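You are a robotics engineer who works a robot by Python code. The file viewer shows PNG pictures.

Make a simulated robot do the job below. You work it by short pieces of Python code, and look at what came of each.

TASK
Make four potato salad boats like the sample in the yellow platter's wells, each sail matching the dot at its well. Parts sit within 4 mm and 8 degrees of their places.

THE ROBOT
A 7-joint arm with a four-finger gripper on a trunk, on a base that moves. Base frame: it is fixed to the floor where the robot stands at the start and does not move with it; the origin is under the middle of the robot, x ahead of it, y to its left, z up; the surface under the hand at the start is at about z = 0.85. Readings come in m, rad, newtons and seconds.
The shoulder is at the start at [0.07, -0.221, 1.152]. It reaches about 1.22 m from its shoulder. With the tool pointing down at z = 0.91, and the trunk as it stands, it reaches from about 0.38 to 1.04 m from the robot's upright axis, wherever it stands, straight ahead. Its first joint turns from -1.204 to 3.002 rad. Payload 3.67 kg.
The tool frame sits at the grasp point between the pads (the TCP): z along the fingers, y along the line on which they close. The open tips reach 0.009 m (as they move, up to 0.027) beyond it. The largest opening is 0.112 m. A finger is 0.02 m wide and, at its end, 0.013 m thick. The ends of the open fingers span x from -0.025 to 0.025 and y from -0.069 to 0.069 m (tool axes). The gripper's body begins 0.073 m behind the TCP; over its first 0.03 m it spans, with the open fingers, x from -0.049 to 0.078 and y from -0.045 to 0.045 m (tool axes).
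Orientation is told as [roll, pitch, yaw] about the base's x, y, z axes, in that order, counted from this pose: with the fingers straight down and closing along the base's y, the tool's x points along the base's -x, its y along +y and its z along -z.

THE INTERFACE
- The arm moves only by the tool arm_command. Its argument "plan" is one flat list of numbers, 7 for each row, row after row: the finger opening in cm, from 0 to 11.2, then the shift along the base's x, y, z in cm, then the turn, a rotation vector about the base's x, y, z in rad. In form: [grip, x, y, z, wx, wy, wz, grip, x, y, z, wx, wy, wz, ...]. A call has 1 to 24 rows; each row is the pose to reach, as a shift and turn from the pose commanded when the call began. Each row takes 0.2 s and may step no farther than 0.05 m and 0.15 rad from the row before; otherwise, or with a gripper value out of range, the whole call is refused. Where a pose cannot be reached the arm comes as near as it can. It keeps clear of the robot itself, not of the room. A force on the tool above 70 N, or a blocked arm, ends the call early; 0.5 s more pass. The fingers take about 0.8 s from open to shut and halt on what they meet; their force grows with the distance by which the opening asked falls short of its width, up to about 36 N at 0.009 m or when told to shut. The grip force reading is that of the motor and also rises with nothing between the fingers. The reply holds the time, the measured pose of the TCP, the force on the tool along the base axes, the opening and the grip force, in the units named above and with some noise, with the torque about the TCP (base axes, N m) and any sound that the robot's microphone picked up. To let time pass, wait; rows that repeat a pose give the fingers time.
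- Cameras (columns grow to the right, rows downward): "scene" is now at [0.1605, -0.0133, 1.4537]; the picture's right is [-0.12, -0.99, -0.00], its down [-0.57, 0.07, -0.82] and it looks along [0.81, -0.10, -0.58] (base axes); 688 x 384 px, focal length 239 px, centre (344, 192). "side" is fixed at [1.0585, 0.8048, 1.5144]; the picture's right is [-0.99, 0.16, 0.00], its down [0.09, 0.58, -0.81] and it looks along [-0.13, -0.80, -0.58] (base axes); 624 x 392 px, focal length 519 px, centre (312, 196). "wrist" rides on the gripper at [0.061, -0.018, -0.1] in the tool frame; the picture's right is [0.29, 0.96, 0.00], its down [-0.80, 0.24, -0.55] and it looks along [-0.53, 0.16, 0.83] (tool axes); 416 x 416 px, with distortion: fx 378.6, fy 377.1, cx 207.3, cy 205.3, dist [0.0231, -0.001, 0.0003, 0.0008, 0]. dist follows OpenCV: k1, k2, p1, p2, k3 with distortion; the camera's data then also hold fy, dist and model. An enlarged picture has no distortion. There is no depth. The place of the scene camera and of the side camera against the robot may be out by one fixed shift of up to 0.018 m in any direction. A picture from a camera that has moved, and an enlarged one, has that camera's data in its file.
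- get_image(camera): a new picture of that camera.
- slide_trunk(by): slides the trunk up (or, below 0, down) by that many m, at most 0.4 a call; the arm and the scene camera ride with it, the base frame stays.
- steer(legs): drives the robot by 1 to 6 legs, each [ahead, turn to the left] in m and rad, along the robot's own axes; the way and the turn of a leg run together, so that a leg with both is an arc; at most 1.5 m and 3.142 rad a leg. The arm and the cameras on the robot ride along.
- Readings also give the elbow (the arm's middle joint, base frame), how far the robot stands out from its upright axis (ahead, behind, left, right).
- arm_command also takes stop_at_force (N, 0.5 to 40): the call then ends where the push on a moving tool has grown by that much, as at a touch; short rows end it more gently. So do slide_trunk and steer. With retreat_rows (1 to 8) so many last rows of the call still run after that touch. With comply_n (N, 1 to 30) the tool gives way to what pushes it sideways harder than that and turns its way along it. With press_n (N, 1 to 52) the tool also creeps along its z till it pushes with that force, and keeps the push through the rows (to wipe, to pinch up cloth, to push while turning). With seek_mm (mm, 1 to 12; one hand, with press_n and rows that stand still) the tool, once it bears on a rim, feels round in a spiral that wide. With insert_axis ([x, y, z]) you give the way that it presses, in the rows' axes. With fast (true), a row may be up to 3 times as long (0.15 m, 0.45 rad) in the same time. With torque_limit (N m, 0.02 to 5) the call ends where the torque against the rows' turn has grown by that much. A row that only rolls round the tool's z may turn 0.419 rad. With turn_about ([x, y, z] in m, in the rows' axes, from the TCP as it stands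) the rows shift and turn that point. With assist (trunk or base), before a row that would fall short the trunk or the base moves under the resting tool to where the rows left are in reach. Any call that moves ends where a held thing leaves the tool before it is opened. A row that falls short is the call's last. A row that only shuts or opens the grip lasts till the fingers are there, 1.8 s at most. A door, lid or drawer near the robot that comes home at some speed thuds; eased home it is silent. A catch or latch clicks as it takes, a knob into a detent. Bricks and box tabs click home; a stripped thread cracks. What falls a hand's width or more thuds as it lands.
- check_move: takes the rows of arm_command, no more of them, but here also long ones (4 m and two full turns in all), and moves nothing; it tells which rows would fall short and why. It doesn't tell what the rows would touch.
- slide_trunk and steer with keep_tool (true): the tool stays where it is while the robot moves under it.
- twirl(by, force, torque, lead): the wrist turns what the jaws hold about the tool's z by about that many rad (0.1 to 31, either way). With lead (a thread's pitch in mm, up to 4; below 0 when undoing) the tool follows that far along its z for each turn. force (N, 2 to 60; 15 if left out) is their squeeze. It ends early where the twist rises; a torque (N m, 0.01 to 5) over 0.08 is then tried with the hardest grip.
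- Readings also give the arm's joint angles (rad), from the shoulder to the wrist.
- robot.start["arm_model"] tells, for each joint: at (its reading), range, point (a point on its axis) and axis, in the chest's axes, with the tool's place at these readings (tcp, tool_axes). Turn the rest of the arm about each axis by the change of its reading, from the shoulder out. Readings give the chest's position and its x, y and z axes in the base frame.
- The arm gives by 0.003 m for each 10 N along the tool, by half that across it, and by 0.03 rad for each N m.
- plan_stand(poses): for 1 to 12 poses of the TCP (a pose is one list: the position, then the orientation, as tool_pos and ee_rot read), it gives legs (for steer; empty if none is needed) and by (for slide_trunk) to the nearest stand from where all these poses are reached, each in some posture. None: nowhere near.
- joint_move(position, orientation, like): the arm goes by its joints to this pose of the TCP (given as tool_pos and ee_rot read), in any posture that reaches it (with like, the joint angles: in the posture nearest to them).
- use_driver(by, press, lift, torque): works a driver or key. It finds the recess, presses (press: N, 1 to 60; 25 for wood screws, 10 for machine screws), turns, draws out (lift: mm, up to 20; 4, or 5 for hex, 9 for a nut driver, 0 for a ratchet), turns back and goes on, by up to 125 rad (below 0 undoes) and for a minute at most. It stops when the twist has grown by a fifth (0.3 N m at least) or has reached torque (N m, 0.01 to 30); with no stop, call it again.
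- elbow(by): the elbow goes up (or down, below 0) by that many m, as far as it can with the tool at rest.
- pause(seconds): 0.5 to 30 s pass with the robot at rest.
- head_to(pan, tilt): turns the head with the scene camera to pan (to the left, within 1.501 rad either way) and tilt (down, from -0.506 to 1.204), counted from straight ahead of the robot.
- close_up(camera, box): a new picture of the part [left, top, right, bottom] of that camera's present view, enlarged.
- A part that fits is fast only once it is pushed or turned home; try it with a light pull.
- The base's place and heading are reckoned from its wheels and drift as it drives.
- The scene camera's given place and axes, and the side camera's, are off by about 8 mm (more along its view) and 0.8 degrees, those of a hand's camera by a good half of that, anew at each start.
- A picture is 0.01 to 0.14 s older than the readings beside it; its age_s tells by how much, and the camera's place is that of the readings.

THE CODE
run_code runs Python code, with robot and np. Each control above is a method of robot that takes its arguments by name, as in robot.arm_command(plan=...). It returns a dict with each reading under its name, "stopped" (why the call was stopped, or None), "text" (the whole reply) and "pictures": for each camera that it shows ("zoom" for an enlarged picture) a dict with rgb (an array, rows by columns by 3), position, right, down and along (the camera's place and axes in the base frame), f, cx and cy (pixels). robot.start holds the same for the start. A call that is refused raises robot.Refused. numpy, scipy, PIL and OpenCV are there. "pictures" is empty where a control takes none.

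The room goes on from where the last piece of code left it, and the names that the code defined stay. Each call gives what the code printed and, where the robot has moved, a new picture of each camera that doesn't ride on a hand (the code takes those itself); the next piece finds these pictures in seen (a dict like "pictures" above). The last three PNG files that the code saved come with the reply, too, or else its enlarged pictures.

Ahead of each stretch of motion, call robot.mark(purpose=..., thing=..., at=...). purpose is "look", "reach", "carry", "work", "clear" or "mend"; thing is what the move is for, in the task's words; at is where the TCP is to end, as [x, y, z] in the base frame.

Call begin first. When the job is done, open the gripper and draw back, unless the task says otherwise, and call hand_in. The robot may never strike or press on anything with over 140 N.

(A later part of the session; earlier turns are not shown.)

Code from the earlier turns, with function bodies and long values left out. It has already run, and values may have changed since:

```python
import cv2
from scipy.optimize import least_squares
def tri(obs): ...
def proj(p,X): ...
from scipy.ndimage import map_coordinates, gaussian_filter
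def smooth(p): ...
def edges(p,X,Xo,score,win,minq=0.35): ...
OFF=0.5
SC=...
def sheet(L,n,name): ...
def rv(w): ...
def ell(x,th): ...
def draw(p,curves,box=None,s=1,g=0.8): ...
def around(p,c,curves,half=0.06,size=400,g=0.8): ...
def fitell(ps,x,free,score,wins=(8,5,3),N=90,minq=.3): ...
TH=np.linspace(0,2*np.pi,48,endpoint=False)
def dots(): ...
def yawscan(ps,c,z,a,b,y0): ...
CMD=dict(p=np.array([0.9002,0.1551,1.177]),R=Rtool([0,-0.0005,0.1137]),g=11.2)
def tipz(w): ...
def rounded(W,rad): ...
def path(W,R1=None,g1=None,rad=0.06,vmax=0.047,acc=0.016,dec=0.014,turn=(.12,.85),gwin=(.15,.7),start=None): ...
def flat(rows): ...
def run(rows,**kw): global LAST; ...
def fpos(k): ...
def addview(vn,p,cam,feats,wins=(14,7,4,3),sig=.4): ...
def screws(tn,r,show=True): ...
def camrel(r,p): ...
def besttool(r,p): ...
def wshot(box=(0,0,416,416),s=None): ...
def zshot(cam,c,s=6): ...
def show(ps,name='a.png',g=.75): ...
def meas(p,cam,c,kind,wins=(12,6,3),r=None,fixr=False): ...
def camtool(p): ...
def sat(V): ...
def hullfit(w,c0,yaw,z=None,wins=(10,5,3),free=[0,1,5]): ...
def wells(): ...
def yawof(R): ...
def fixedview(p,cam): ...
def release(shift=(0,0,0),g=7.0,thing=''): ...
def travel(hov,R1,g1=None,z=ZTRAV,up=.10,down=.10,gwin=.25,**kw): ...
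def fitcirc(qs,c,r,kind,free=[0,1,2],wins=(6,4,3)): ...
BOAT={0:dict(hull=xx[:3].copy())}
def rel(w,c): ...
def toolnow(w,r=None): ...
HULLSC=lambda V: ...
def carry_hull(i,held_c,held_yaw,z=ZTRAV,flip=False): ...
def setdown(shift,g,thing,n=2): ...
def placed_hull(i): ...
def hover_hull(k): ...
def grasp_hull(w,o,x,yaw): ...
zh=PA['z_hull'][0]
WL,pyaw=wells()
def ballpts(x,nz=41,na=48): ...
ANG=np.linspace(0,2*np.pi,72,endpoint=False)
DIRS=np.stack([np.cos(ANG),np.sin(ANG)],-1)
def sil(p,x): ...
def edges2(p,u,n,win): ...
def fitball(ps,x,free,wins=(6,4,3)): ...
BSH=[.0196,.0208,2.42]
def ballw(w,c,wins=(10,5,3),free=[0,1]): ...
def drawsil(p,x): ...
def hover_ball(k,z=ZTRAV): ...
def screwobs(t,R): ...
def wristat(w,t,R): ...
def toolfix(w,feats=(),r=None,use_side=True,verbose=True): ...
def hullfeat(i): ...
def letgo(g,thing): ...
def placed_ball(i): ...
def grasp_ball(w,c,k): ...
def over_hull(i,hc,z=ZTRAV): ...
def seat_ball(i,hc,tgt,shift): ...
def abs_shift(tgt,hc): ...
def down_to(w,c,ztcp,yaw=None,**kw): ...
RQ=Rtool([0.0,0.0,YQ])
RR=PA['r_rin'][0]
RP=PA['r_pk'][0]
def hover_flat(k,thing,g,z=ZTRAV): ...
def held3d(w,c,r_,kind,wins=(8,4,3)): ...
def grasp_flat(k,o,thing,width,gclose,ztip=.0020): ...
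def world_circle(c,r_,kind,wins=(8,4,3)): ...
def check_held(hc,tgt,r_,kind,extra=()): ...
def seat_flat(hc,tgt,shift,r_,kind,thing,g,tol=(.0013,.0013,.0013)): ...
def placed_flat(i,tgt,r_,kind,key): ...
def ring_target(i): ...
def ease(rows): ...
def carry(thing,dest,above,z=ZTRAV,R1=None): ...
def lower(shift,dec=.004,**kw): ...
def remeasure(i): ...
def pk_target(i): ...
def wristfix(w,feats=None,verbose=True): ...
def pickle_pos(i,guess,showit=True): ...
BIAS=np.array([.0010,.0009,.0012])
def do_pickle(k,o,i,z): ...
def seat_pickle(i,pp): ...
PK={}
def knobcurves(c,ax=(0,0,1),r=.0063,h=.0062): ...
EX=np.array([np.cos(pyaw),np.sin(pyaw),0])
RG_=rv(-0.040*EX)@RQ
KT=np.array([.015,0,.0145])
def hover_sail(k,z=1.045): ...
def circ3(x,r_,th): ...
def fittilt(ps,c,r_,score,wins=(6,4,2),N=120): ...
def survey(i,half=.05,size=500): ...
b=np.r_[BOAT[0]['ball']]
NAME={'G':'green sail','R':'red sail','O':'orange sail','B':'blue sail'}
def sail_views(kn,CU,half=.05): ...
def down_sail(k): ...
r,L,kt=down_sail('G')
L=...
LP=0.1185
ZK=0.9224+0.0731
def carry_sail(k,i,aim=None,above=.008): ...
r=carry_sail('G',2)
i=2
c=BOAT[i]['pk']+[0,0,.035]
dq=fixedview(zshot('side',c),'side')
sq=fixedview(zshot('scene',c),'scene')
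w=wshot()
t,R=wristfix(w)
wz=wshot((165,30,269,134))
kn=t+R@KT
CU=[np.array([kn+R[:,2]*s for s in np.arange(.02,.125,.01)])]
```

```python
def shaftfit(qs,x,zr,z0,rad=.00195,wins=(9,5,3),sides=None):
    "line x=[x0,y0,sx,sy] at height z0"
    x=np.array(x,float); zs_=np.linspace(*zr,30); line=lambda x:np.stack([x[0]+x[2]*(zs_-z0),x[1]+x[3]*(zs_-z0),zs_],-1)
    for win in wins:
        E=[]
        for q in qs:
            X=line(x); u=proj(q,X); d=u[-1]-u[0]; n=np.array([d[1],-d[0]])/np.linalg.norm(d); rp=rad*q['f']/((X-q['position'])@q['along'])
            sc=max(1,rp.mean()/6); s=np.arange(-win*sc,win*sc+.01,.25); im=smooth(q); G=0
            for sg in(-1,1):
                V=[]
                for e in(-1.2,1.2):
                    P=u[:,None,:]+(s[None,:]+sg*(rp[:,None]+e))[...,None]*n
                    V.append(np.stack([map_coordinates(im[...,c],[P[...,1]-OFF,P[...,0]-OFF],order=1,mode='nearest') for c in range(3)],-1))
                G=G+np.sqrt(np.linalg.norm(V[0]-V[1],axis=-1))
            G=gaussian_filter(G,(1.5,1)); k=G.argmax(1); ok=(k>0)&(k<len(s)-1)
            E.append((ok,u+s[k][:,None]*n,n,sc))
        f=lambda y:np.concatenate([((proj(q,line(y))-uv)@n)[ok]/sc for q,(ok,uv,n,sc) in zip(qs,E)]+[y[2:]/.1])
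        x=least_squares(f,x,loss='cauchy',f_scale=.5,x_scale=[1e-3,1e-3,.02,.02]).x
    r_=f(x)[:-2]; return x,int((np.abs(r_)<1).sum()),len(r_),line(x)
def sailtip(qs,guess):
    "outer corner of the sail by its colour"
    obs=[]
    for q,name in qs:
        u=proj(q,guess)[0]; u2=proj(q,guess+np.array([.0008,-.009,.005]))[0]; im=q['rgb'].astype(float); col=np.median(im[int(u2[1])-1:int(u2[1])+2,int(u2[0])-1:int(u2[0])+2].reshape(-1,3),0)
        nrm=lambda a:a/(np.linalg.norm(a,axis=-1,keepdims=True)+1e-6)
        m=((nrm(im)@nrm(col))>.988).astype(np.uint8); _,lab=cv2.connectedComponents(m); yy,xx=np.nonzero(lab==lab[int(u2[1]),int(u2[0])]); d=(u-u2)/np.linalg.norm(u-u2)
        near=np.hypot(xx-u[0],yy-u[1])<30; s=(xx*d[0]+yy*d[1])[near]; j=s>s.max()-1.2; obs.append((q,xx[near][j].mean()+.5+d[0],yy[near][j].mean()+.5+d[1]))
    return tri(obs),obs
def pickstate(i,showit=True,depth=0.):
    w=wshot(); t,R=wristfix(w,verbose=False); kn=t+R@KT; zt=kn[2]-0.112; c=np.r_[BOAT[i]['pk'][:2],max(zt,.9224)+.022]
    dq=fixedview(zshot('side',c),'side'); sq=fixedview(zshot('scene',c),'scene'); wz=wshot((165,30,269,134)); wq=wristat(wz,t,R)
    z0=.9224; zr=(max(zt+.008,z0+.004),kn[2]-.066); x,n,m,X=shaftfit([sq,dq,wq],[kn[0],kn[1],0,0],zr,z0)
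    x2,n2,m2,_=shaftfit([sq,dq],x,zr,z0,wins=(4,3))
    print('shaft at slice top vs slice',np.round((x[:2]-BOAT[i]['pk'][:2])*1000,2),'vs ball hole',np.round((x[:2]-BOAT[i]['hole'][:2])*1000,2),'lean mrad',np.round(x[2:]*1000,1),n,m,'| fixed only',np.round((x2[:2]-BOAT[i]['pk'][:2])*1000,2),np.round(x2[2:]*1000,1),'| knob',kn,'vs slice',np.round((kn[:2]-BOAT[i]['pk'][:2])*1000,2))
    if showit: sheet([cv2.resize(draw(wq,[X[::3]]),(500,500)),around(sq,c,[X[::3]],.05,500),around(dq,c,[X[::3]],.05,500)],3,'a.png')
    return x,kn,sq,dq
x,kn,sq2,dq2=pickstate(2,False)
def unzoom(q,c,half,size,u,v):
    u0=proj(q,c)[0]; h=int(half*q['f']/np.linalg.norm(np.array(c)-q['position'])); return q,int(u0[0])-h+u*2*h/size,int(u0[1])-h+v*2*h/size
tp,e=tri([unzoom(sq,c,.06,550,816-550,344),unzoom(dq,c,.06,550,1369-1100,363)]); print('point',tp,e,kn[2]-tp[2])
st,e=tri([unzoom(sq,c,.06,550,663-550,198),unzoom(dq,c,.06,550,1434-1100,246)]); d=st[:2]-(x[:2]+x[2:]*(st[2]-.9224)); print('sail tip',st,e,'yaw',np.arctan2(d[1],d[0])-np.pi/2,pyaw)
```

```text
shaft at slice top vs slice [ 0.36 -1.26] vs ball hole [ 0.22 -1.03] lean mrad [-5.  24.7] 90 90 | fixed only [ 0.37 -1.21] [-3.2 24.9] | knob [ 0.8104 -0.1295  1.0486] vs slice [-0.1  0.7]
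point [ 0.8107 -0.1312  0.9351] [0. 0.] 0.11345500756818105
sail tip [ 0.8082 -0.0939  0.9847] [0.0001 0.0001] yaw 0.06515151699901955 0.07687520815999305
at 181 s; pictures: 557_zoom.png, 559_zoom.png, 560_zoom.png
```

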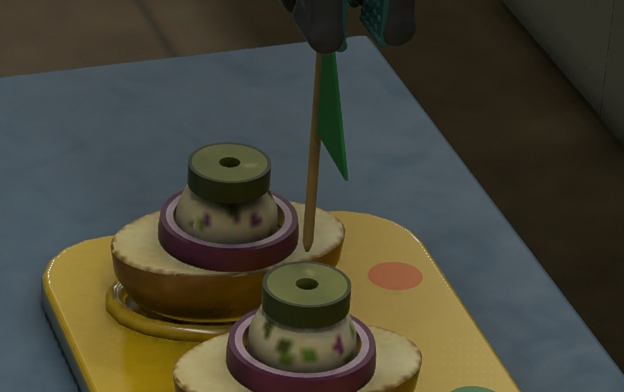

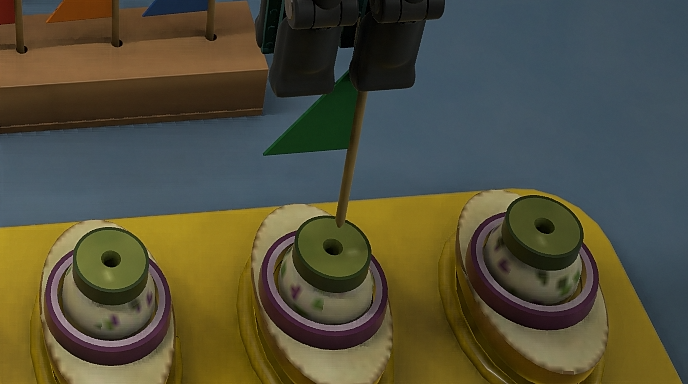

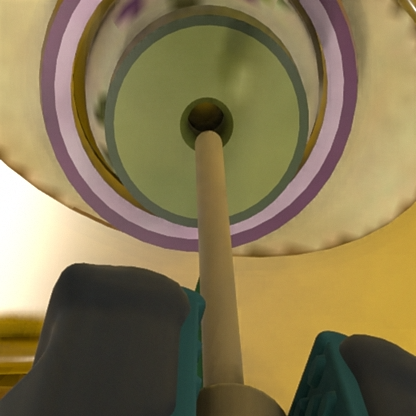

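```python
def insert(i,tip_xy,lean,kn,aim=None,zk=ZK,gain=.8,force=3.0):
    aim=(BOAT[i]['hole'][:2]+[.0002,0]+BOAT[i]['pk'][:2])/2 if aim is None else aim
    wv=np.array([lean[1],-lean[0],0.]); p0,R0_=CMD['p'].copy(),CMD['R'].copy(); arm=R0_@(KT+[0,0,.1135]); tip0=p0+arm
    dz=zk-kn[2]; dxy=(aim-tip_xy)*gain; n=max(3,int(np.ceil(abs(dz)/.0049))); rows=[]
    for k in range(1,n+1):
        f=min(1,k/2); Rk=rv(wv*f); rows.append((tip0+np.r_[dxy*f,dz*k/n]-Rk@arm,Rk@R0_,CMD['g']))
    robot.mark(purpose='work',thing='sail into the pickle slice and salad ball',at=list(map(float,rows[-1][0])))
    return run(ease(rows),stop_at_force=force)
r=insert(2,tp[:2],[-.002,.018],kn); x,kn,sq,dq=pickstate(2)
```

```text
t 184.1 pos [ 0.8097 -0.1172  1.0092] rot [-0.002 -0.02   1.653] F [-0.1, 0.2, 0.4] w 0.0127 ff 18.1 stop None
   err mm [ 1.2  0.5 -0.2] mrad [ 2.1 -2.5  5.3]
    ["joints allow a turn about the tool's z of: [3.665, -2.618]"]
shaft at slice top vs slice [ 0.95 -1.05] vs ball hole [ 0.82 -0.82] lean mrad [-39.   81.6] 82 87 | fixed only [ 1.13 -0.47] [-50.8  -1.3] | knob [ 0.811  -0.1317  0.9951] vs slice [ 0.59 -1.5 ]
at 184 s; pictures: scene, side, a.png
```

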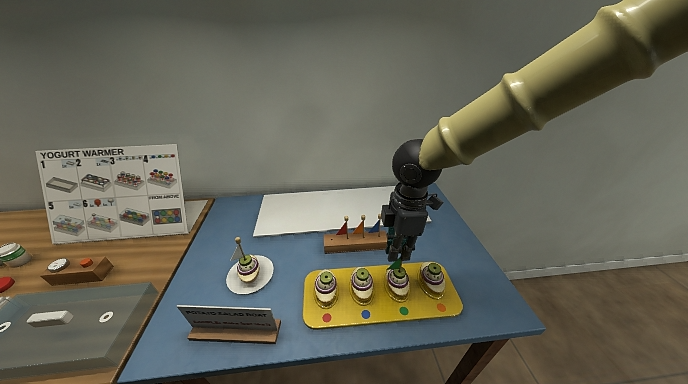

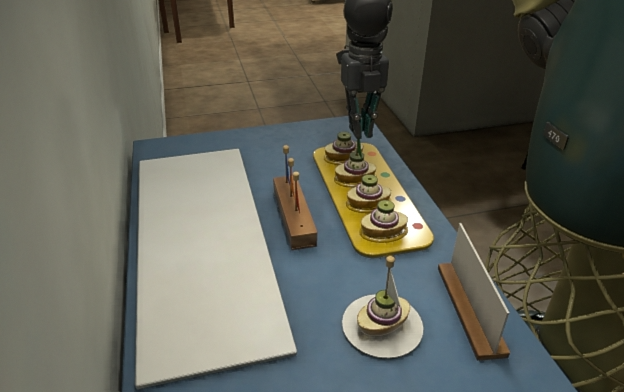

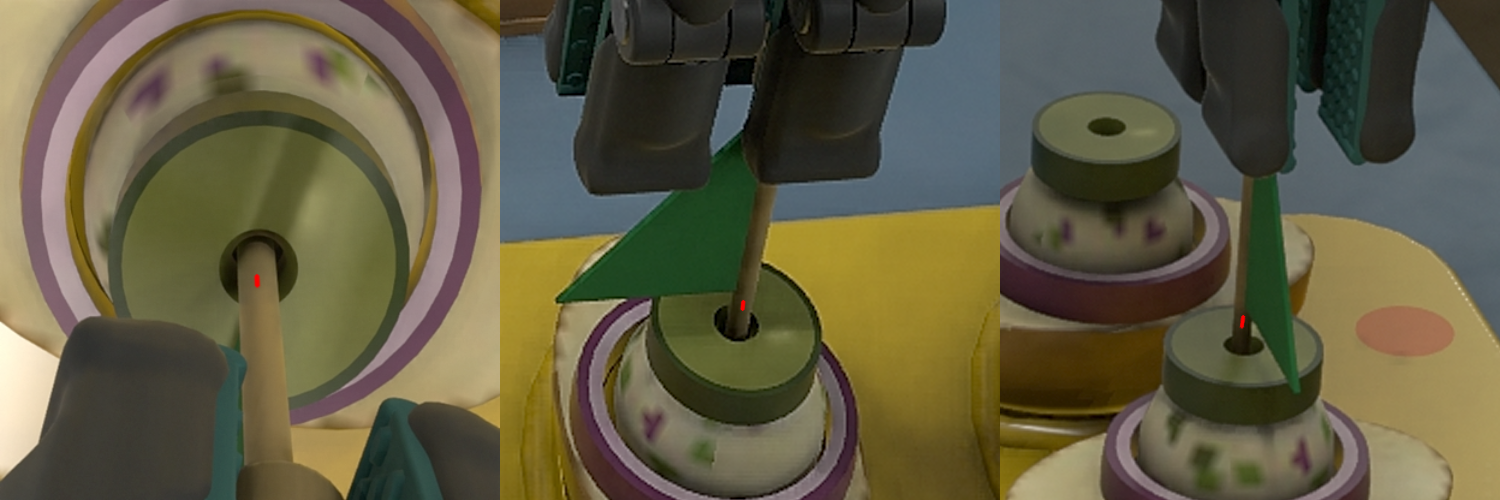

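```python
p0=CMD['p'].copy(); R0c=CMD['R'].copy()
robot.mark(purpose='work',thing='green sail',at=list(map(float,p0-[0,0,.002])))
r=run([(p0+[-.0003,.0004,-.0009*k],R0c,CMD['g']) for k in range(1,6)],stop_at_force=2.5)
w=wshot(); t,R=wristfix(w); print('knob',t+R@KT,'sample depth',ZK)
show([zshot('scene',np.r_[WL[2],.94]),zshot('side',np.r_[WL[2],.94])])
```

```text
t 185.2 pos [ 0.8085 -0.1157  1.0097] rot [-0.002 -0.02   1.653] F [-0.6, 0.4, 0.3] w 0.0127 ff 18.0 stop stopped in row 3: the force on the tool changed by as much as was asked; the commanded pose now lies on the row's line, as far along as the tool got
time_s: 185.2
tool_pos: [0.8085, -0.1157, 1.0097]
ee_rot: [-0.002, -0.02, 1.653]
contact_force: [-0.6, 0.4, 0.3]
torque: [-0.03, -0.02, 0.03]
grip_width: 0.0127
finger_force: 18.0
joint angles: [2.737, 0.504, 0.363, 2.365, -0.916, -0.749, -0.6]
elbow: [0.6134, -0.4103, 1.5629]
joints allow a turn about the tool's z of: [3.665, -2.618]
trunk travel left (down, up): [-0.6, 0.24]
robot x, y, heading: [0.2809, 0.0145, 0.111]
stands out: [0.578, 0.28, 0.3, 0.551]
chest position: [0.2794, 0.0153, 1.1515]
chest axes: [[0.9935, 0.1139, -0.0001], [-0.1139, 0.9935, 0.0004], [0.0001, -0.0003, 1.0]]
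head pan, tilt: [-0.119, 0.618]
stopped in row 3: the force on the tool changed by as much as was asked; the commanded pose now lies on the row's line, as far along as the tool got
  fix mm [ 1.32 -0.15  0.06] mrad [ 0.1 -0.6  0.5] screws px  [(23, 23), (14, 24), (21, 21), (19, 34), (69, 70), (90, 90)]
knob [ 0.8107 -0.1311  0.9953] sample depth 0.9955
at 185 s; pictures: scene, side, a.png
```

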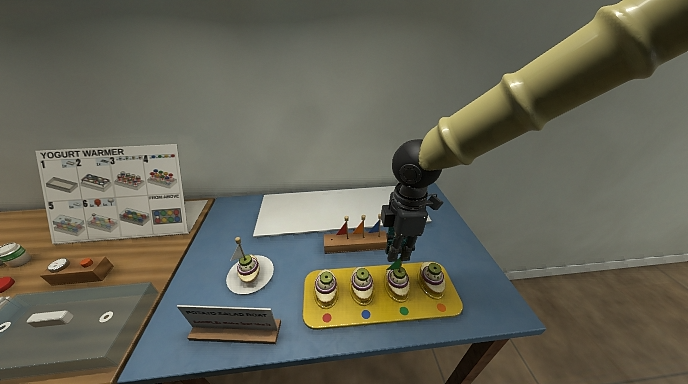

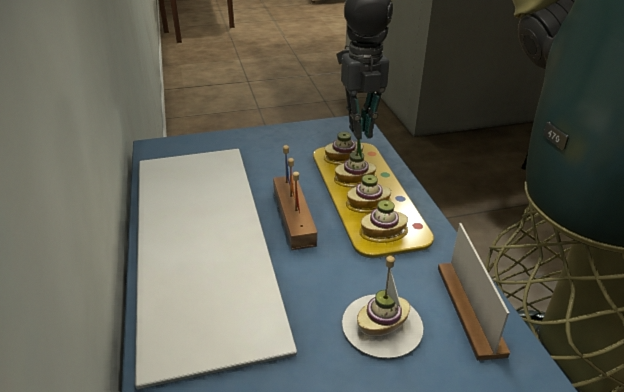

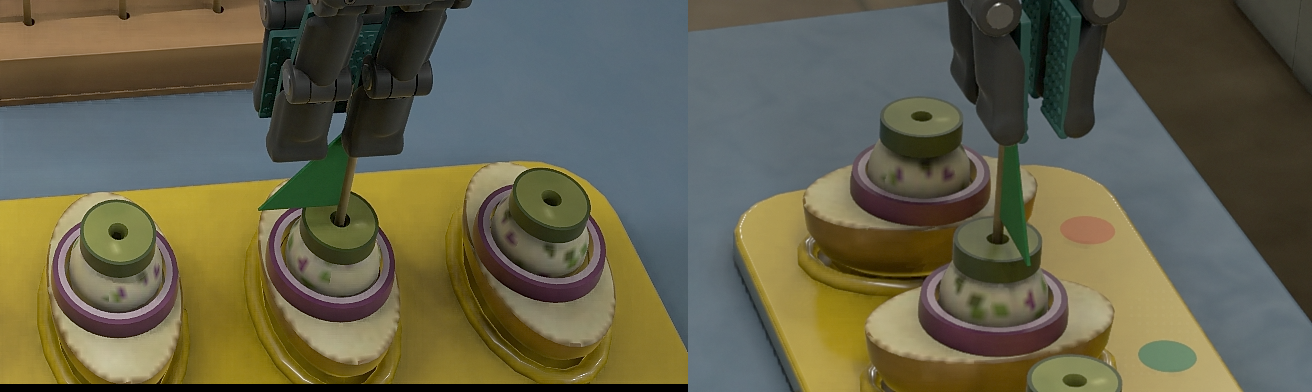

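```python
CMD.update(p=p0+[-.0002,.0003,0],R=R0c)
letgo(3.8,'green sail')
def hover_sail(k,z=1.062):
    kn=PK['k'+k]; gp=kn-RG_@KT; hov=gp-RG_[:,2]*.028; p0=CMD['p']
    robot.mark(purpose='reach',thing=NAME[k],at=list(map(float,gp)))
    h=hov-BIAS*.7; rows=ease(path([[p0[0],p0[1],z],[h[0],h[1],z],h],RG_,3.2,rad=[(.032,.07),(.07,.04)],gwin=(.4,1),acc=.014)); ck=robot.check_move(plan=flat(rows[:24]))['text']; print(len(rows),ck); assert 'every row' in ck
    r=run(rows); L,t,R=sail_views(kn,knobcurves(kn,-RG_[:,2],.006,.006)); print('knob in tool',R.T@(kn-t)); return L
def boatviews(i,size=600):
    c=np.r_[WL[i],.945]; sq=fixedview(zshot('scene',c,4.5),'scene'); dq=fixedview(zshot('side',c,4.5),'side'); return sq,dq,[around(q,c,[],.075,size) for q in(sq,dq)]
L=hover_sail('R'); sheet(L,3,'a.png'); sq,dq,L=boatviews(2); sheet(L,2,'b.png')
x,n,m,X=shaftfit([sq,dq],[*(BOAT[2]['pk'][:2]+[0,.002]),0,.06],(.927,.98),.9224,wins=(12,8,5,3)); print('shaft vs well',(x[:2]-WL[2])*1000,'lean deg',np.degrees(x[2:]),n,m)
```

```text
t 185.7 pos [ 0.8077 -0.1155  1.009 ] rot [-0.002 -0.02   1.653] F [0.2, 0.4, 0.7] w 0.0375 ff 0.1 stop None
   err mm [-0.6  1.9 -0.4] mrad [ 2.1 -2.5  5.3]
    ['mean force: [-0.24, -0.45, 0.6]', "joints allow a turn about the tool's z of: [3.665, -2.618]"]
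10 every row is in reach
t 188.0 pos [0.9572 0.0185 1.0096] rot [0.001 0.041 1.646] F [-0.2, 0.1, -0.3] w 0.0325 ff 0.1 stop None
   err mm [-0.3  1.   0. ] mrad [-1.1  0.9 -1.7]
    ["joints allow a turn about the tool's z of: [2.618, -2.618]"]
knob in tool [ 0.0152 -0.0013  0.0411]
shaft vs well [-0.4044  0.3443] lean deg [-0.9651  1.4894] 55 55
at 188 s; pictures: scene, side, a.png, b.png
```

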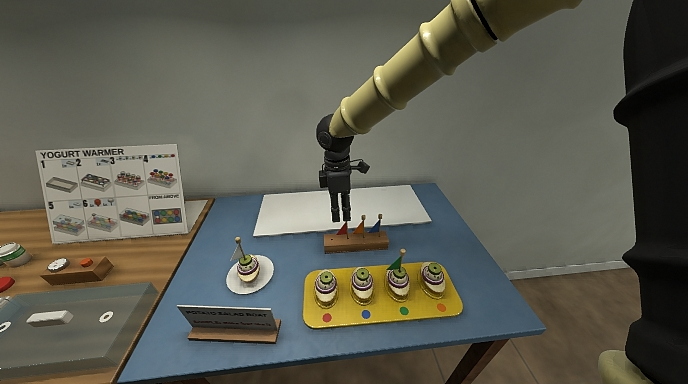

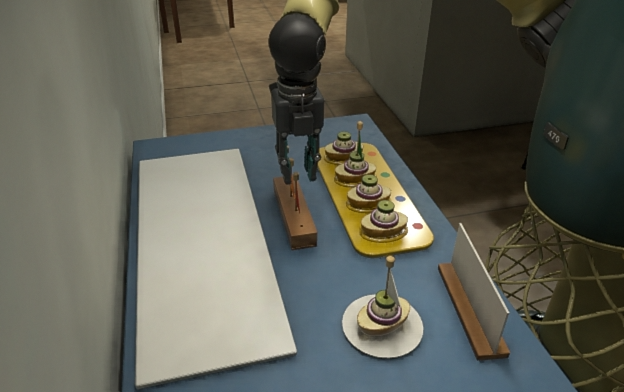

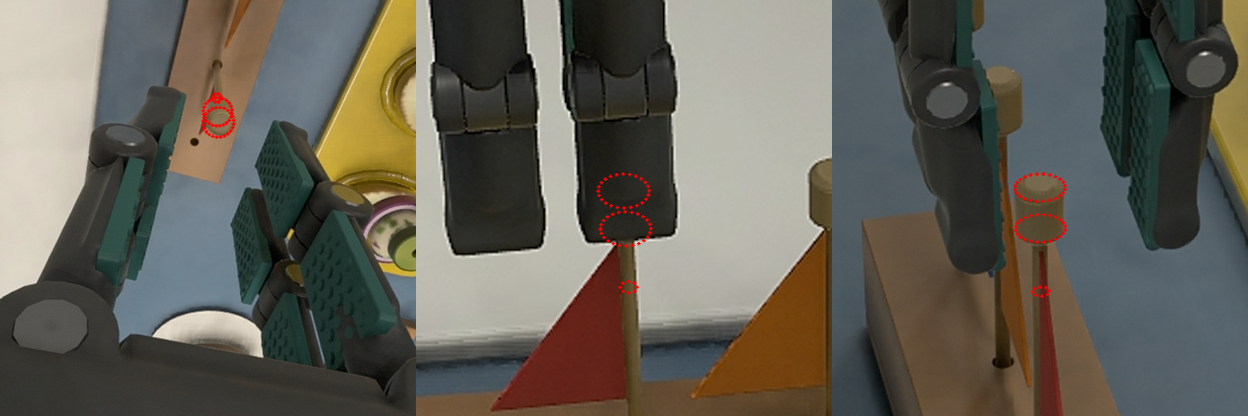

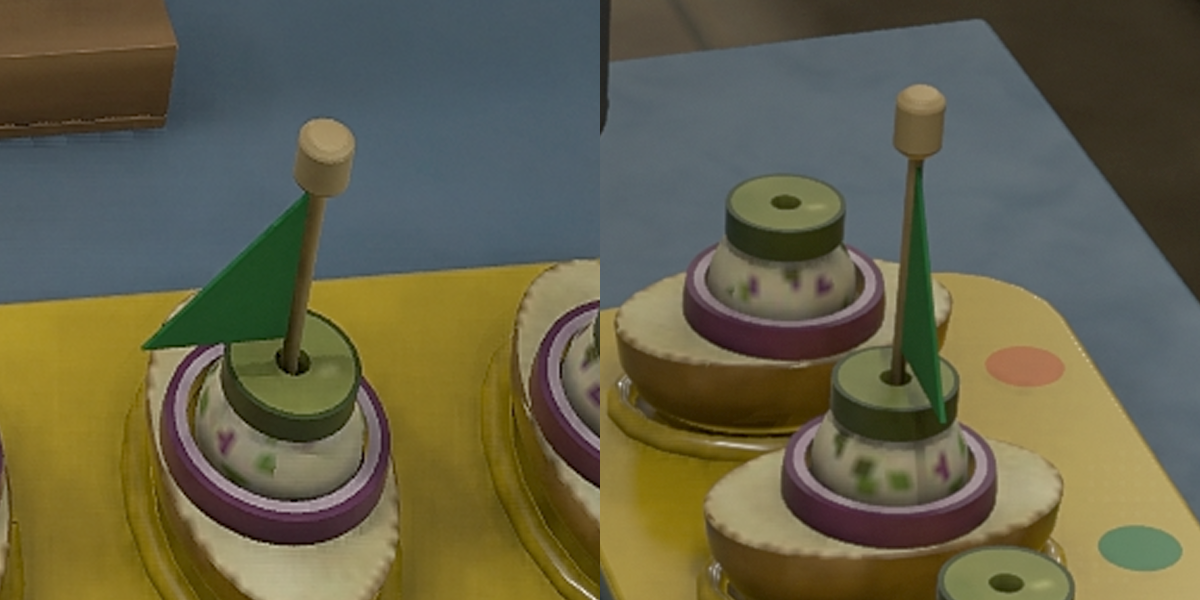

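```python
def take_sail(k):
    r,L,kt=down_sail(k)
    if not(np.abs(kt-KT).max()<.003 and np.abs(r['contact_force']).max()<3): sheet(L,3,'a.png'); return False
    r=run([(CMD['p'],CMD['R'],0.6)])
    return .0105<r['grip_width']<.0145
def carry_sail(k,i,aim=None,above=.010):
    aim=BOAT[i]['pk'][:2] if aim is None else aim; Rs=rv(.012*EX)@RQ
    p0=CMD['p'].copy(); dest=np.r_[aim,ZK]-Rs@KT-BIAS; hov=dest.copy(); hov[2]=0.9224+above+.1135+KT[2]-BIAS[2]
    zt=1.076; up=p0-RG_[:,2]*(zt-p0[2]); mid=np.r_[up[0]-.075,up[1]+(hov[1]-up[1])*(.28 if k!='B' else .6),zt]
    robot.mark(purpose='carry',thing=NAME[k],at=list(map(float,dest)))
    rows=ease(path([up,mid,[hov[0],hov[1],zt],hov],Rs,rad=[(.05,.035),(.035,.05),(.04,.016)],vmax=.042,acc=.012,dec=.009,turn=(.25,.8)))
    ck=robot.check_move(plan=flat(rows[:24]))['text']; print(len(rows),ck); assert 'every row' in ck
    return run(rows)
def pickstate(i,showit=True):
    w=wshot(); t,R=wristfix(w,verbose=False); kn=t+R@KT; zt=kn[2]-0.1135; c=np.r_[BOAT[i]['pk'][:2],(max(zt,.9224)+kn[2])/2-.022]
    dq=fixedview(zshot('side',c),'side'); sq=fixedview(zshot('scene',c),'scene'); wz=wshot((165,30,269,134)); wq=wristat(wz,t,R)
    z0=max(zt,.9224); zr=(z0+.006,kn[2]-.042); x,n,m,X=shaftfit([sq,dq,wq],[kn[0],kn[1],0,0],zr,z0)
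    print('shaft low end vs slice',np.round((x[:2]-BOAT[i]['pk'][:2])*1000,2),'vs ball hole',np.round((x[:2]-BOAT[i]['hole'][:2])*1000,2),'lean mrad',np.round(x[2:]*1000,1),n,m,'| knob',kn,'vs slice',np.round((kn[:2]-BOAT[i]['pk'][:2])*1000,2),'tip z',round(zt,4))
    if showit: sheet([cv2.resize(draw(wq,[X[::3]]),(500,500)),around(sq,c,[X[::3]],.05,500),around(dq,c,[X[::3]],.05,500)],3,'a.png')
    return x,kn,sq,dq
if take_sail('R'):
    r=carry_sail('R',0,aim=BOAT[0]['pk'][:2]+[.0002,.0006]); x,kn,sq,dq=pickstate(0)
```

```text
t 189.3 pos [0.9579 0.0177 0.9814] rot [0.001 0.041 1.646] F [1.1, -0.2, 0.8] w 0.0325 ff 0.1 stop None
   err mm [ 0.3  1.7 -0.5] mrad [-1.1  0.9 -1.7]
    ["joints allow a turn about the tool's z of: [2.618, -2.618]"]
knob in tool [ 0.0151 -0.0013  0.0145]
t 190.1 pos [0.9574 0.0172 0.9809] rot [0.001 0.041 1.646] F [0.2, 0.1, 1.1] w 0.012 ff 18.3 stop None
   err mm [-0.2  1.2 -1. ] mrad [-1.1  0.9 -1.7]
    ['mean force: [-0.05, -0.22, 0.32]', "joints allow a turn about the tool's z of: [2.618, -2.618]"]
12 every row is in reach
t 193.0 pos [0.7945 0.069  1.0597] rot [-0.004 -0.012  1.642] F [-1.5, -0.1, -0.1] w 0.012 ff 18.3 stop None
   err mm [-0.5  0.1  0.5] mrad [ 0.3 -4.  -5.7]
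    ["joints allow a turn about the tool's z of: [2.269, -2.967]"]
shaft low end vs slice [1.14 0.66] vs ball hole [ 0.6  -1.77] lean mrad [-15.4  -5.3] 90 90 | knob [0.7964 0.0546 1.0458] vs slice [-0.53  0.17] tip z 0.9323
at 193 s; pictures: scene, side, a.png
```

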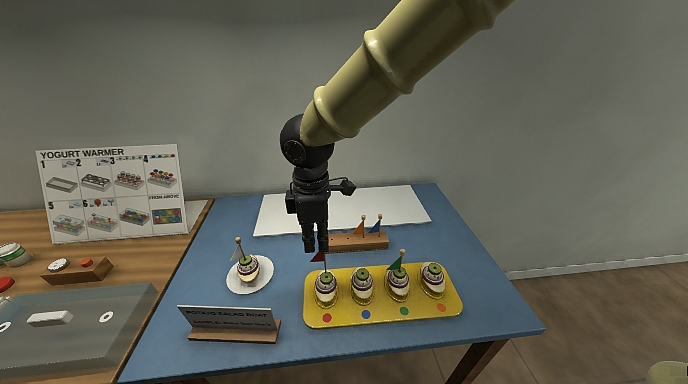

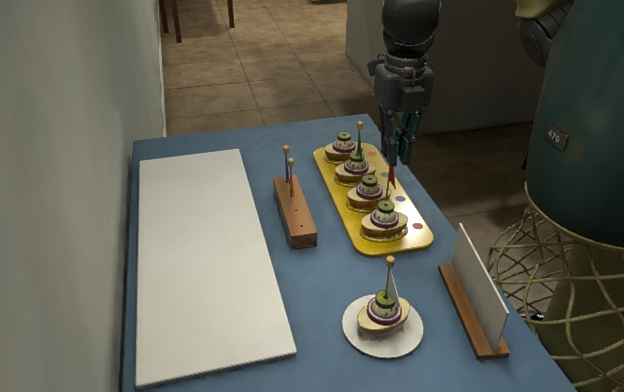

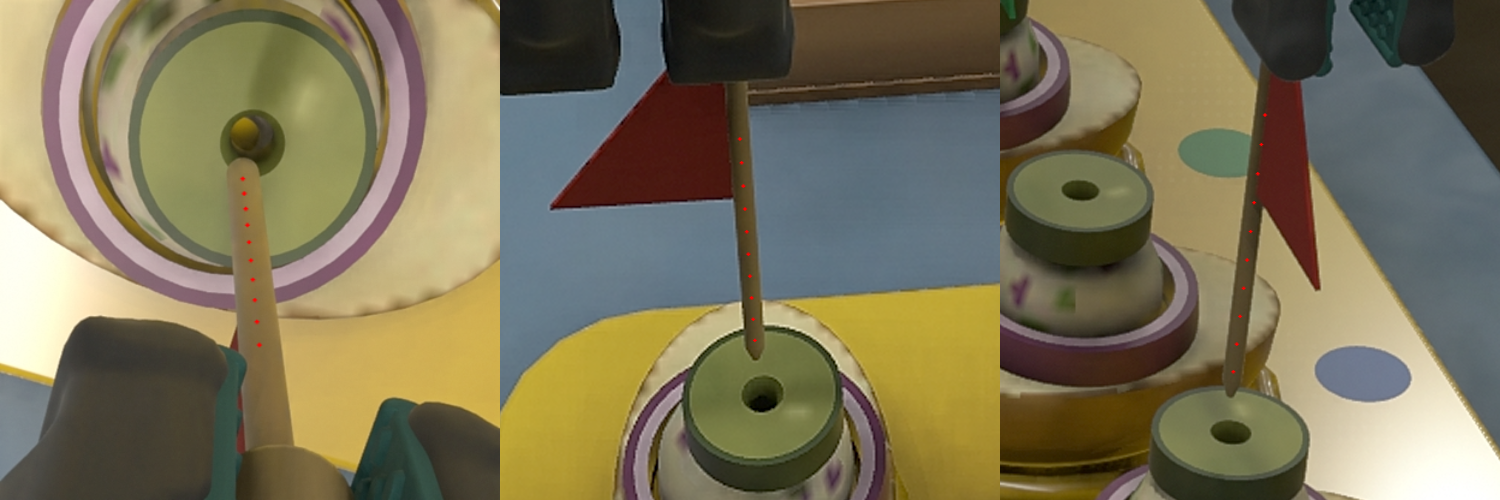

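```python
i=0; p0,R0c=CMD['p'].copy(),CMD['R'].copy(); arm=R0c@(KT+[0,0,.1135]); tip0=p0+arm; wv=np.array([x[3],-x[2],0.])*.9
a1=BOAT[0]['pk'][:2]+[.0005,.0007]-x[:2]; a2=BOAT[0]['hole'][:2]+[.0003,.0011]-x[:2]; dz=0.9152-(kn[2]-.1135); print(a1,a2,dz)
way=[(a1*.6,dz*.25,.6),(a1,dz*.53,1),(a1,dz*.8,1),(a1,dz*.97,1),(a1+(a2-a1)*.35,dz,1),(a1+(a2-a1)*.8,dz,1),(a2,dz,1)]
rows=[(tip0+np.r_[a,z]-rv(wv*f)@arm,rv(wv*f)@R0c,CMD['g']) for a,z,f in way]
robot.mark(purpose='mend',thing='pickle slice',at=list(map(float,rows[-1][0])))
r=run(rows,stop_at_force=3.0)
xx,kn,sq,dq=pickstate(0); y,n,m=fittilt([sq,dq],BOAT[0]['pk'],RP,SC['pk'],wins=(9,5,3)); print('slice vs ball hole',(y[:2]-BOAT[0]['hole'][:2])*1000,'vs well',(y[:2]-WL[0])*1000,y[2],np.degrees(y[3:]),n,m)
```

```text
[-0.0006  0.    ] [-0.0003  0.0029] -0.01709751435911222
t 194.7 pos [0.7956 0.0723 1.0418] rot [ 0.01  -0.011  1.643] F [-0.9, 0.4, 0.2] w 0.012 ff 18.3 stop None
   err mm [-0.9 -0.1 -0.2] mrad [ 3.  -4.  -4.6]
    ["joints allow a turn about the tool's z of: [2.269, -2.967]"]
shaft low end vs slice [1.14 4.33] vs ball hole [0.61 1.9 ] lean mrad [-1.3 -3.7] 90 90 | knob [0.798  0.0585 1.0274] vs slice [1.1  4.07] tip z 0.9139
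slice vs ball hole [0.675  0.9803] vs well [1.532  0.4945] 0.922414996468604 [ 0.0258 -0.0355] 228 228
at 195 s; pictures: scene, side, a.png
```

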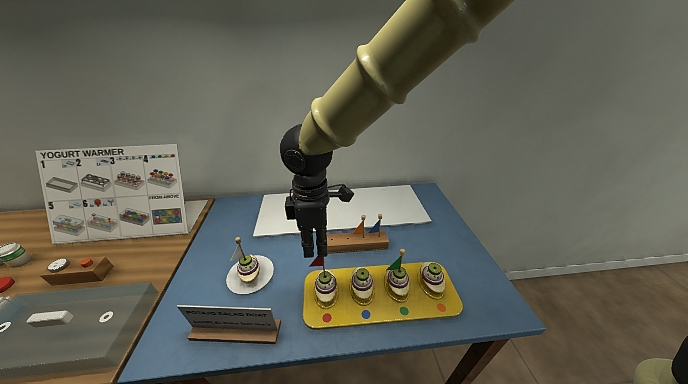

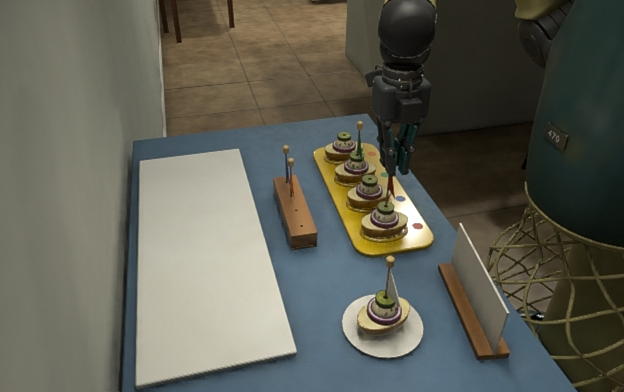

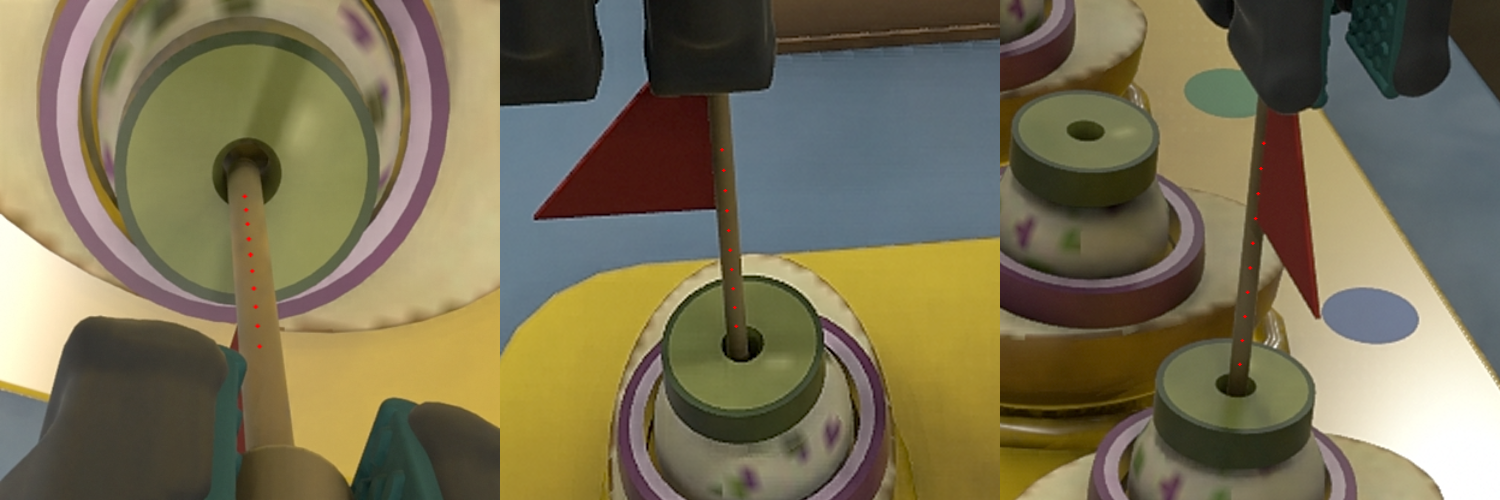

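```python
BOAT[0]['pk']=y[:3].copy()
p0,R0c=CMD['p'].copy(),CMD['R'].copy(); dxy=np.array([-.0003,-.0014]); dz=ZK+.0003-kn[2]
zs_=np.r_[-.0003,-.0022,np.linspace(-.0065,dz,7)]
rows=ease([(p0+np.r_[dxy,z],R0c,CMD['g']) for z in zs_])
robot.mark(purpose='work',thing='red sail',at=list(map(float,rows[-1][0])))
r=run(rows,stop_at_force=3.0); x,kn,sq,dq=pickstate(0); y,n,m=fittilt([sq,dq],BOAT[0]['pk'],RP,SC['pk'],wins=(9,5,3)); print('slice vs well',(y[:2]-WL[0])*1000,y[2],np.degrees(y[3:]),n,m)
```

```text
t 196.9 pos [0.7968 0.0732 1.0106] rot [ 0.012 -0.011  1.643] F [-0.2, -1.1, -0.5] w 0.012 ff 17.9 stop None
   err mm [0.6 2.2 0.2] mrad [ 2.9 -2.  -4.5]
    ["joints allow a turn about the tool's z of: [2.443, -2.967]"]
shaft low end vs slice [-0.16  0.07] vs ball hole [0.51 1.05] lean mrad [-2.5 -1.8] 84 90 | knob [0.7982 0.0581 0.9955] vs slice [0.04 0.23] tip z 0.882
slice vs well [1.3846 0.7997] 0.9222615193414762 [0.2588 0.0151] 183 184
at 197 s; pictures: scene, side, a.png
```

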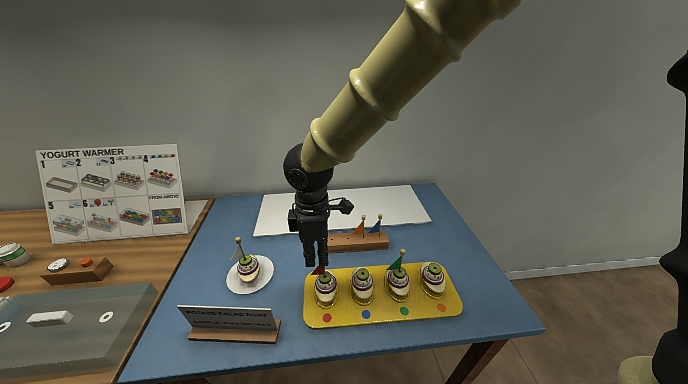

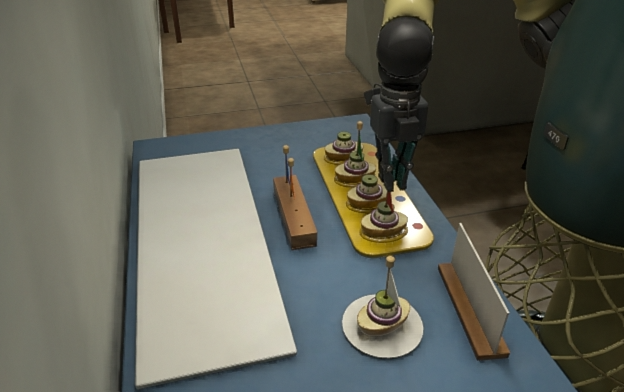

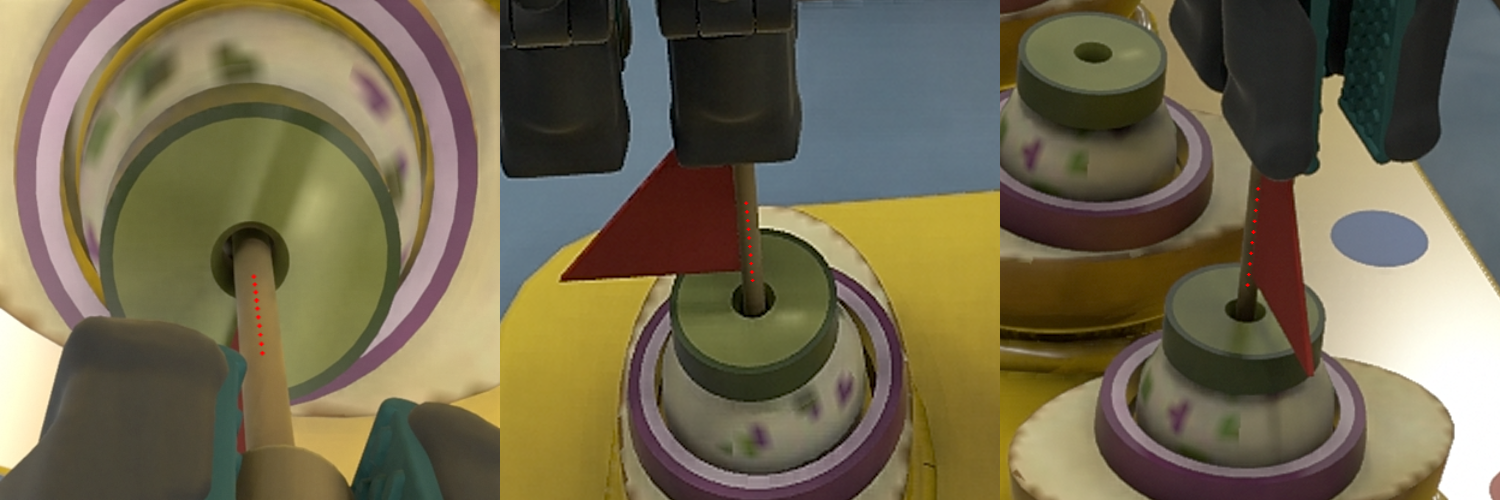

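```python
letgo(3.8,'red sail'); L=hover_sail('O'); sq,dq,L2=boatviews(0,416); sheet(L[:1]+L2,3,'b.png')
x,n,m,X=shaftfit([sq,dq],[*(BOAT[0]['pk'][:2]),0,.02],(.927,.98),.9224,wins=(12,8,5,3)); print('red shaft vs well',(x[:2]-WL[0])*1000,'lean deg',np.degrees(x[2:]),n,m)
if take_sail('O'):
    r=carry_sail('O',3); x,kn,sq,dq=pickstate(3)
```

```text
t 197.8 pos [0.7969 0.0727 1.0098] rot [ 0.011 -0.003  1.644] F [1.1, 0.5, 0.0] w 0.0377 ff 0.1 stop None
   err mm [ 0.7  1.7 -0.6] mrad [-5.  -3.6 -3.5]
    ['mean force: [-0.09, 0.15, -0.13]', "joints allow a turn about the tool's z of: [2.443, -2.967]"]
10 every row is in reach
t 200.2 pos [ 0.9619 -0.0315  1.0107] rot [0.003 0.038 1.647] F [0.6, 0.5, -0.4] w 0.0316 ff 0.0 stop None
   err mm [0.5 0.8 1.3] mrad [ 1.8  3.1 -0.8]
    ["joints allow a turn about the tool's z of: [2.793, -2.618]"]
knob in tool [ 0.0148 -0.0011  0.0428]
red shaft vs well [0.8494 1.433 ] lean deg [-0.6395  2.5635] 55 56
t 201.6 pos [ 0.9615 -0.0328  0.982 ] rot [0.003 0.038 1.647] F [-0.9, -0.3, 0.0] w 0.0316 ff 0.0 stop None
   err mm [0.  1.  0.3] mrad [ 1.8  3.1 -0.8]
    ["joints allow a turn about the tool's z of: [2.793, -2.618]"]
knob in tool [ 0.0148 -0.0016  0.0148]
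t 202.1 pos [ 0.9626 -0.0327  0.9814] rot [0.003 0.038 1.647] F [-1.2, 0.5, 1.0] w 0.012 ff 19.1 stop None
   err mm [ 1.1  1.1 -0.3] mrad [ 1.8  3.1 -0.8]
    ['mean force: [0.2, 0.4, -0.11]', "joints allow a turn about the tool's z of: [2.793, -2.618]"]
13 every row is in reach
t 205.2 pos [ 0.8172 -0.2092  1.0609] rot [ 0.002 -0.013  1.646] F [0.5, -0.1, -1.5] w 0.012 ff 20.3 stop None
   err mm [-0.5 -0.6  1.7] mrad [ 0.8  2.1 -1.6]
    ["joints allow a turn about the tool's z of: [4.014, -2.443]"]
shaft low end vs slice [-0.23  0.46] vs ball hole [-0.11  0.46] lean mrad [-10.  -10.1] 87 89 | knob [ 0.8192 -0.2232  1.0458] vs slice [-0.67 -0.71] tip z 0.9323
at 205 s; pictures: scene, side, b.png, a.png
```

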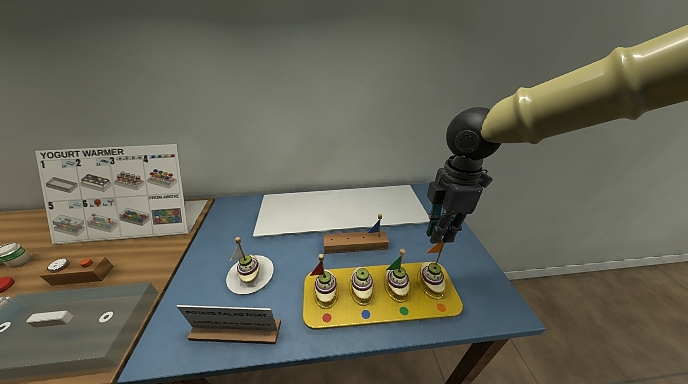

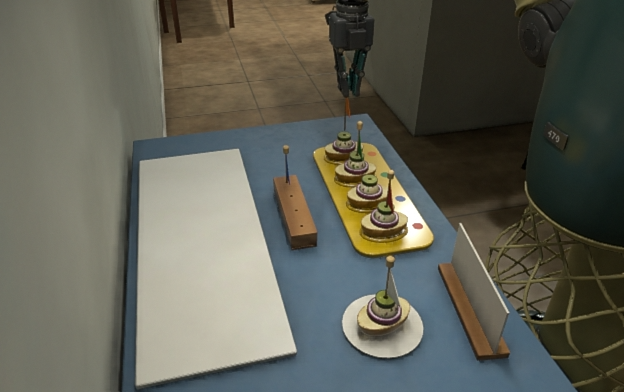

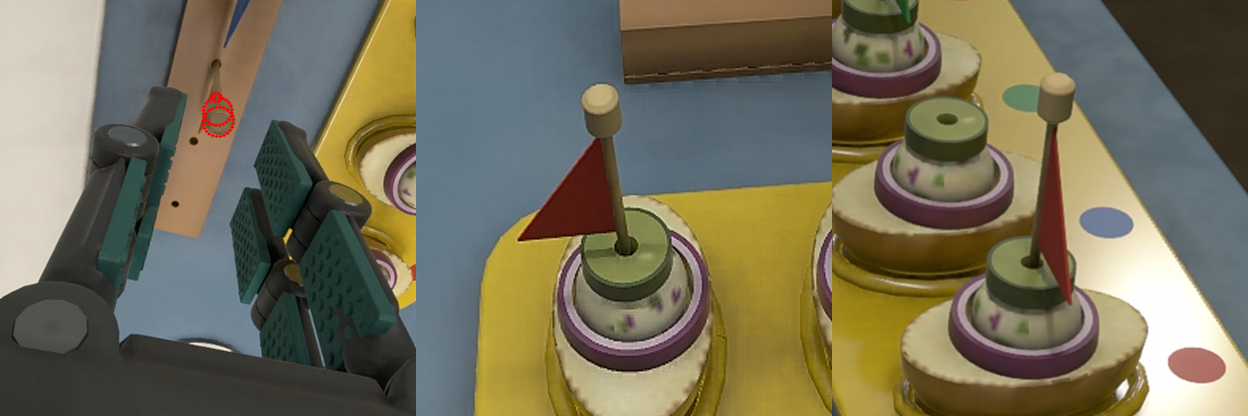

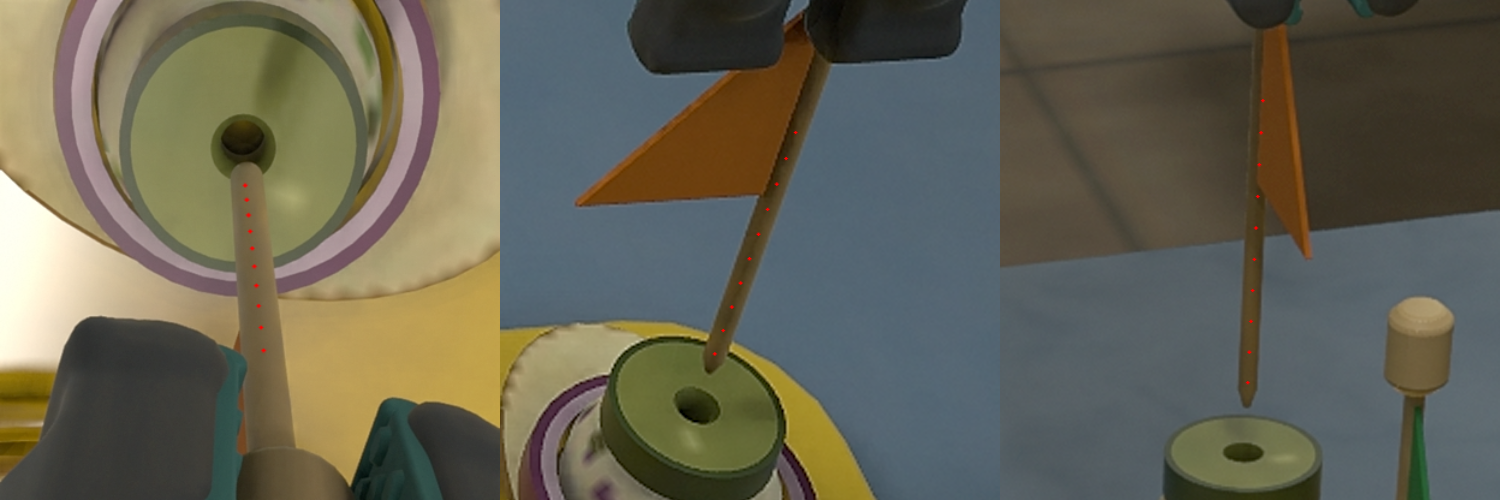

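```python
r=insert(3,x[:2],[x[2]*.6,x[3]*.5],kn,aim=BOAT[3]['hole'][:2]+[-.0001,.0003],zk=ZK+.0002,gain=.6); x,kn,sq,dq=pickstate(3)
y,n,m=fittilt([sq,dq],BOAT[3]['pk'],RP,SC['pk'],wins=(9,5,3)); print('slice vs well',(y[:2]-WL[3])*1000,y[2],np.degrees(y[3:]),n,m)
```

```text
t 208.4 pos [ 0.8183 -0.2074  1.0102] rot [ 0.004 -0.004  1.648] F [-0.5, -0.9, 1.7] w 0.012 ff 19.0 stop stopped in row 12: the force on the tool changed by as much as was asked; the commanded pose now lies on the row's line, as far along as the tool got
time_s: 208.4
tool_pos: [0.8183, -0.2074, 1.0102]
ee_rot: [0.004, -0.004, 1.648]
contact_force: [-0.5, -0.9, 1.7]
torque: [-0.04, 0.01, 0.0]
grip_width: 0.012
finger_force: 19.0
joint angles: [2.82, 0.672, 0.213, 2.354, -1.012, -0.855, -0.71]
elbow: [0.5717, -0.4932, 1.5294]
joints allow a turn about the tool's z of: [4.363, -2.443]
trunk travel left (down, up): [-0.6, 0.24]
robot x, y, heading: [0.2808, 0.0145, 0.111]
stands out: [0.58, 0.28, 0.3, 0.633]
chest position: [0.2794, 0.0152, 1.1515]
chest axes: [[0.9935, 0.114, 0.0], [-0.114, 0.9935, 0.0004], [0.0001, -0.0004, 1.0]]
head pan, tilt: [-0.119, 0.618]
stopped in row 12: the force on the tool changed by as much as was asked; the commanded pose now lies on the row's line, as far along as the tool got
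shaft low end vs slice [0.47 0.39] vs ball hole [0.59 0.39] lean mrad [-6.6 -4.9] 90 90 | knob [ 0.8204 -0.222   0.9953] vs slice [0.53 0.49] tip z 0.8818
slice vs well [2.3872 1.6414] 0.9219487002041434 [0.9207 0.4226] 176 186
at 208 s; pictures: scene, side, a.png
```

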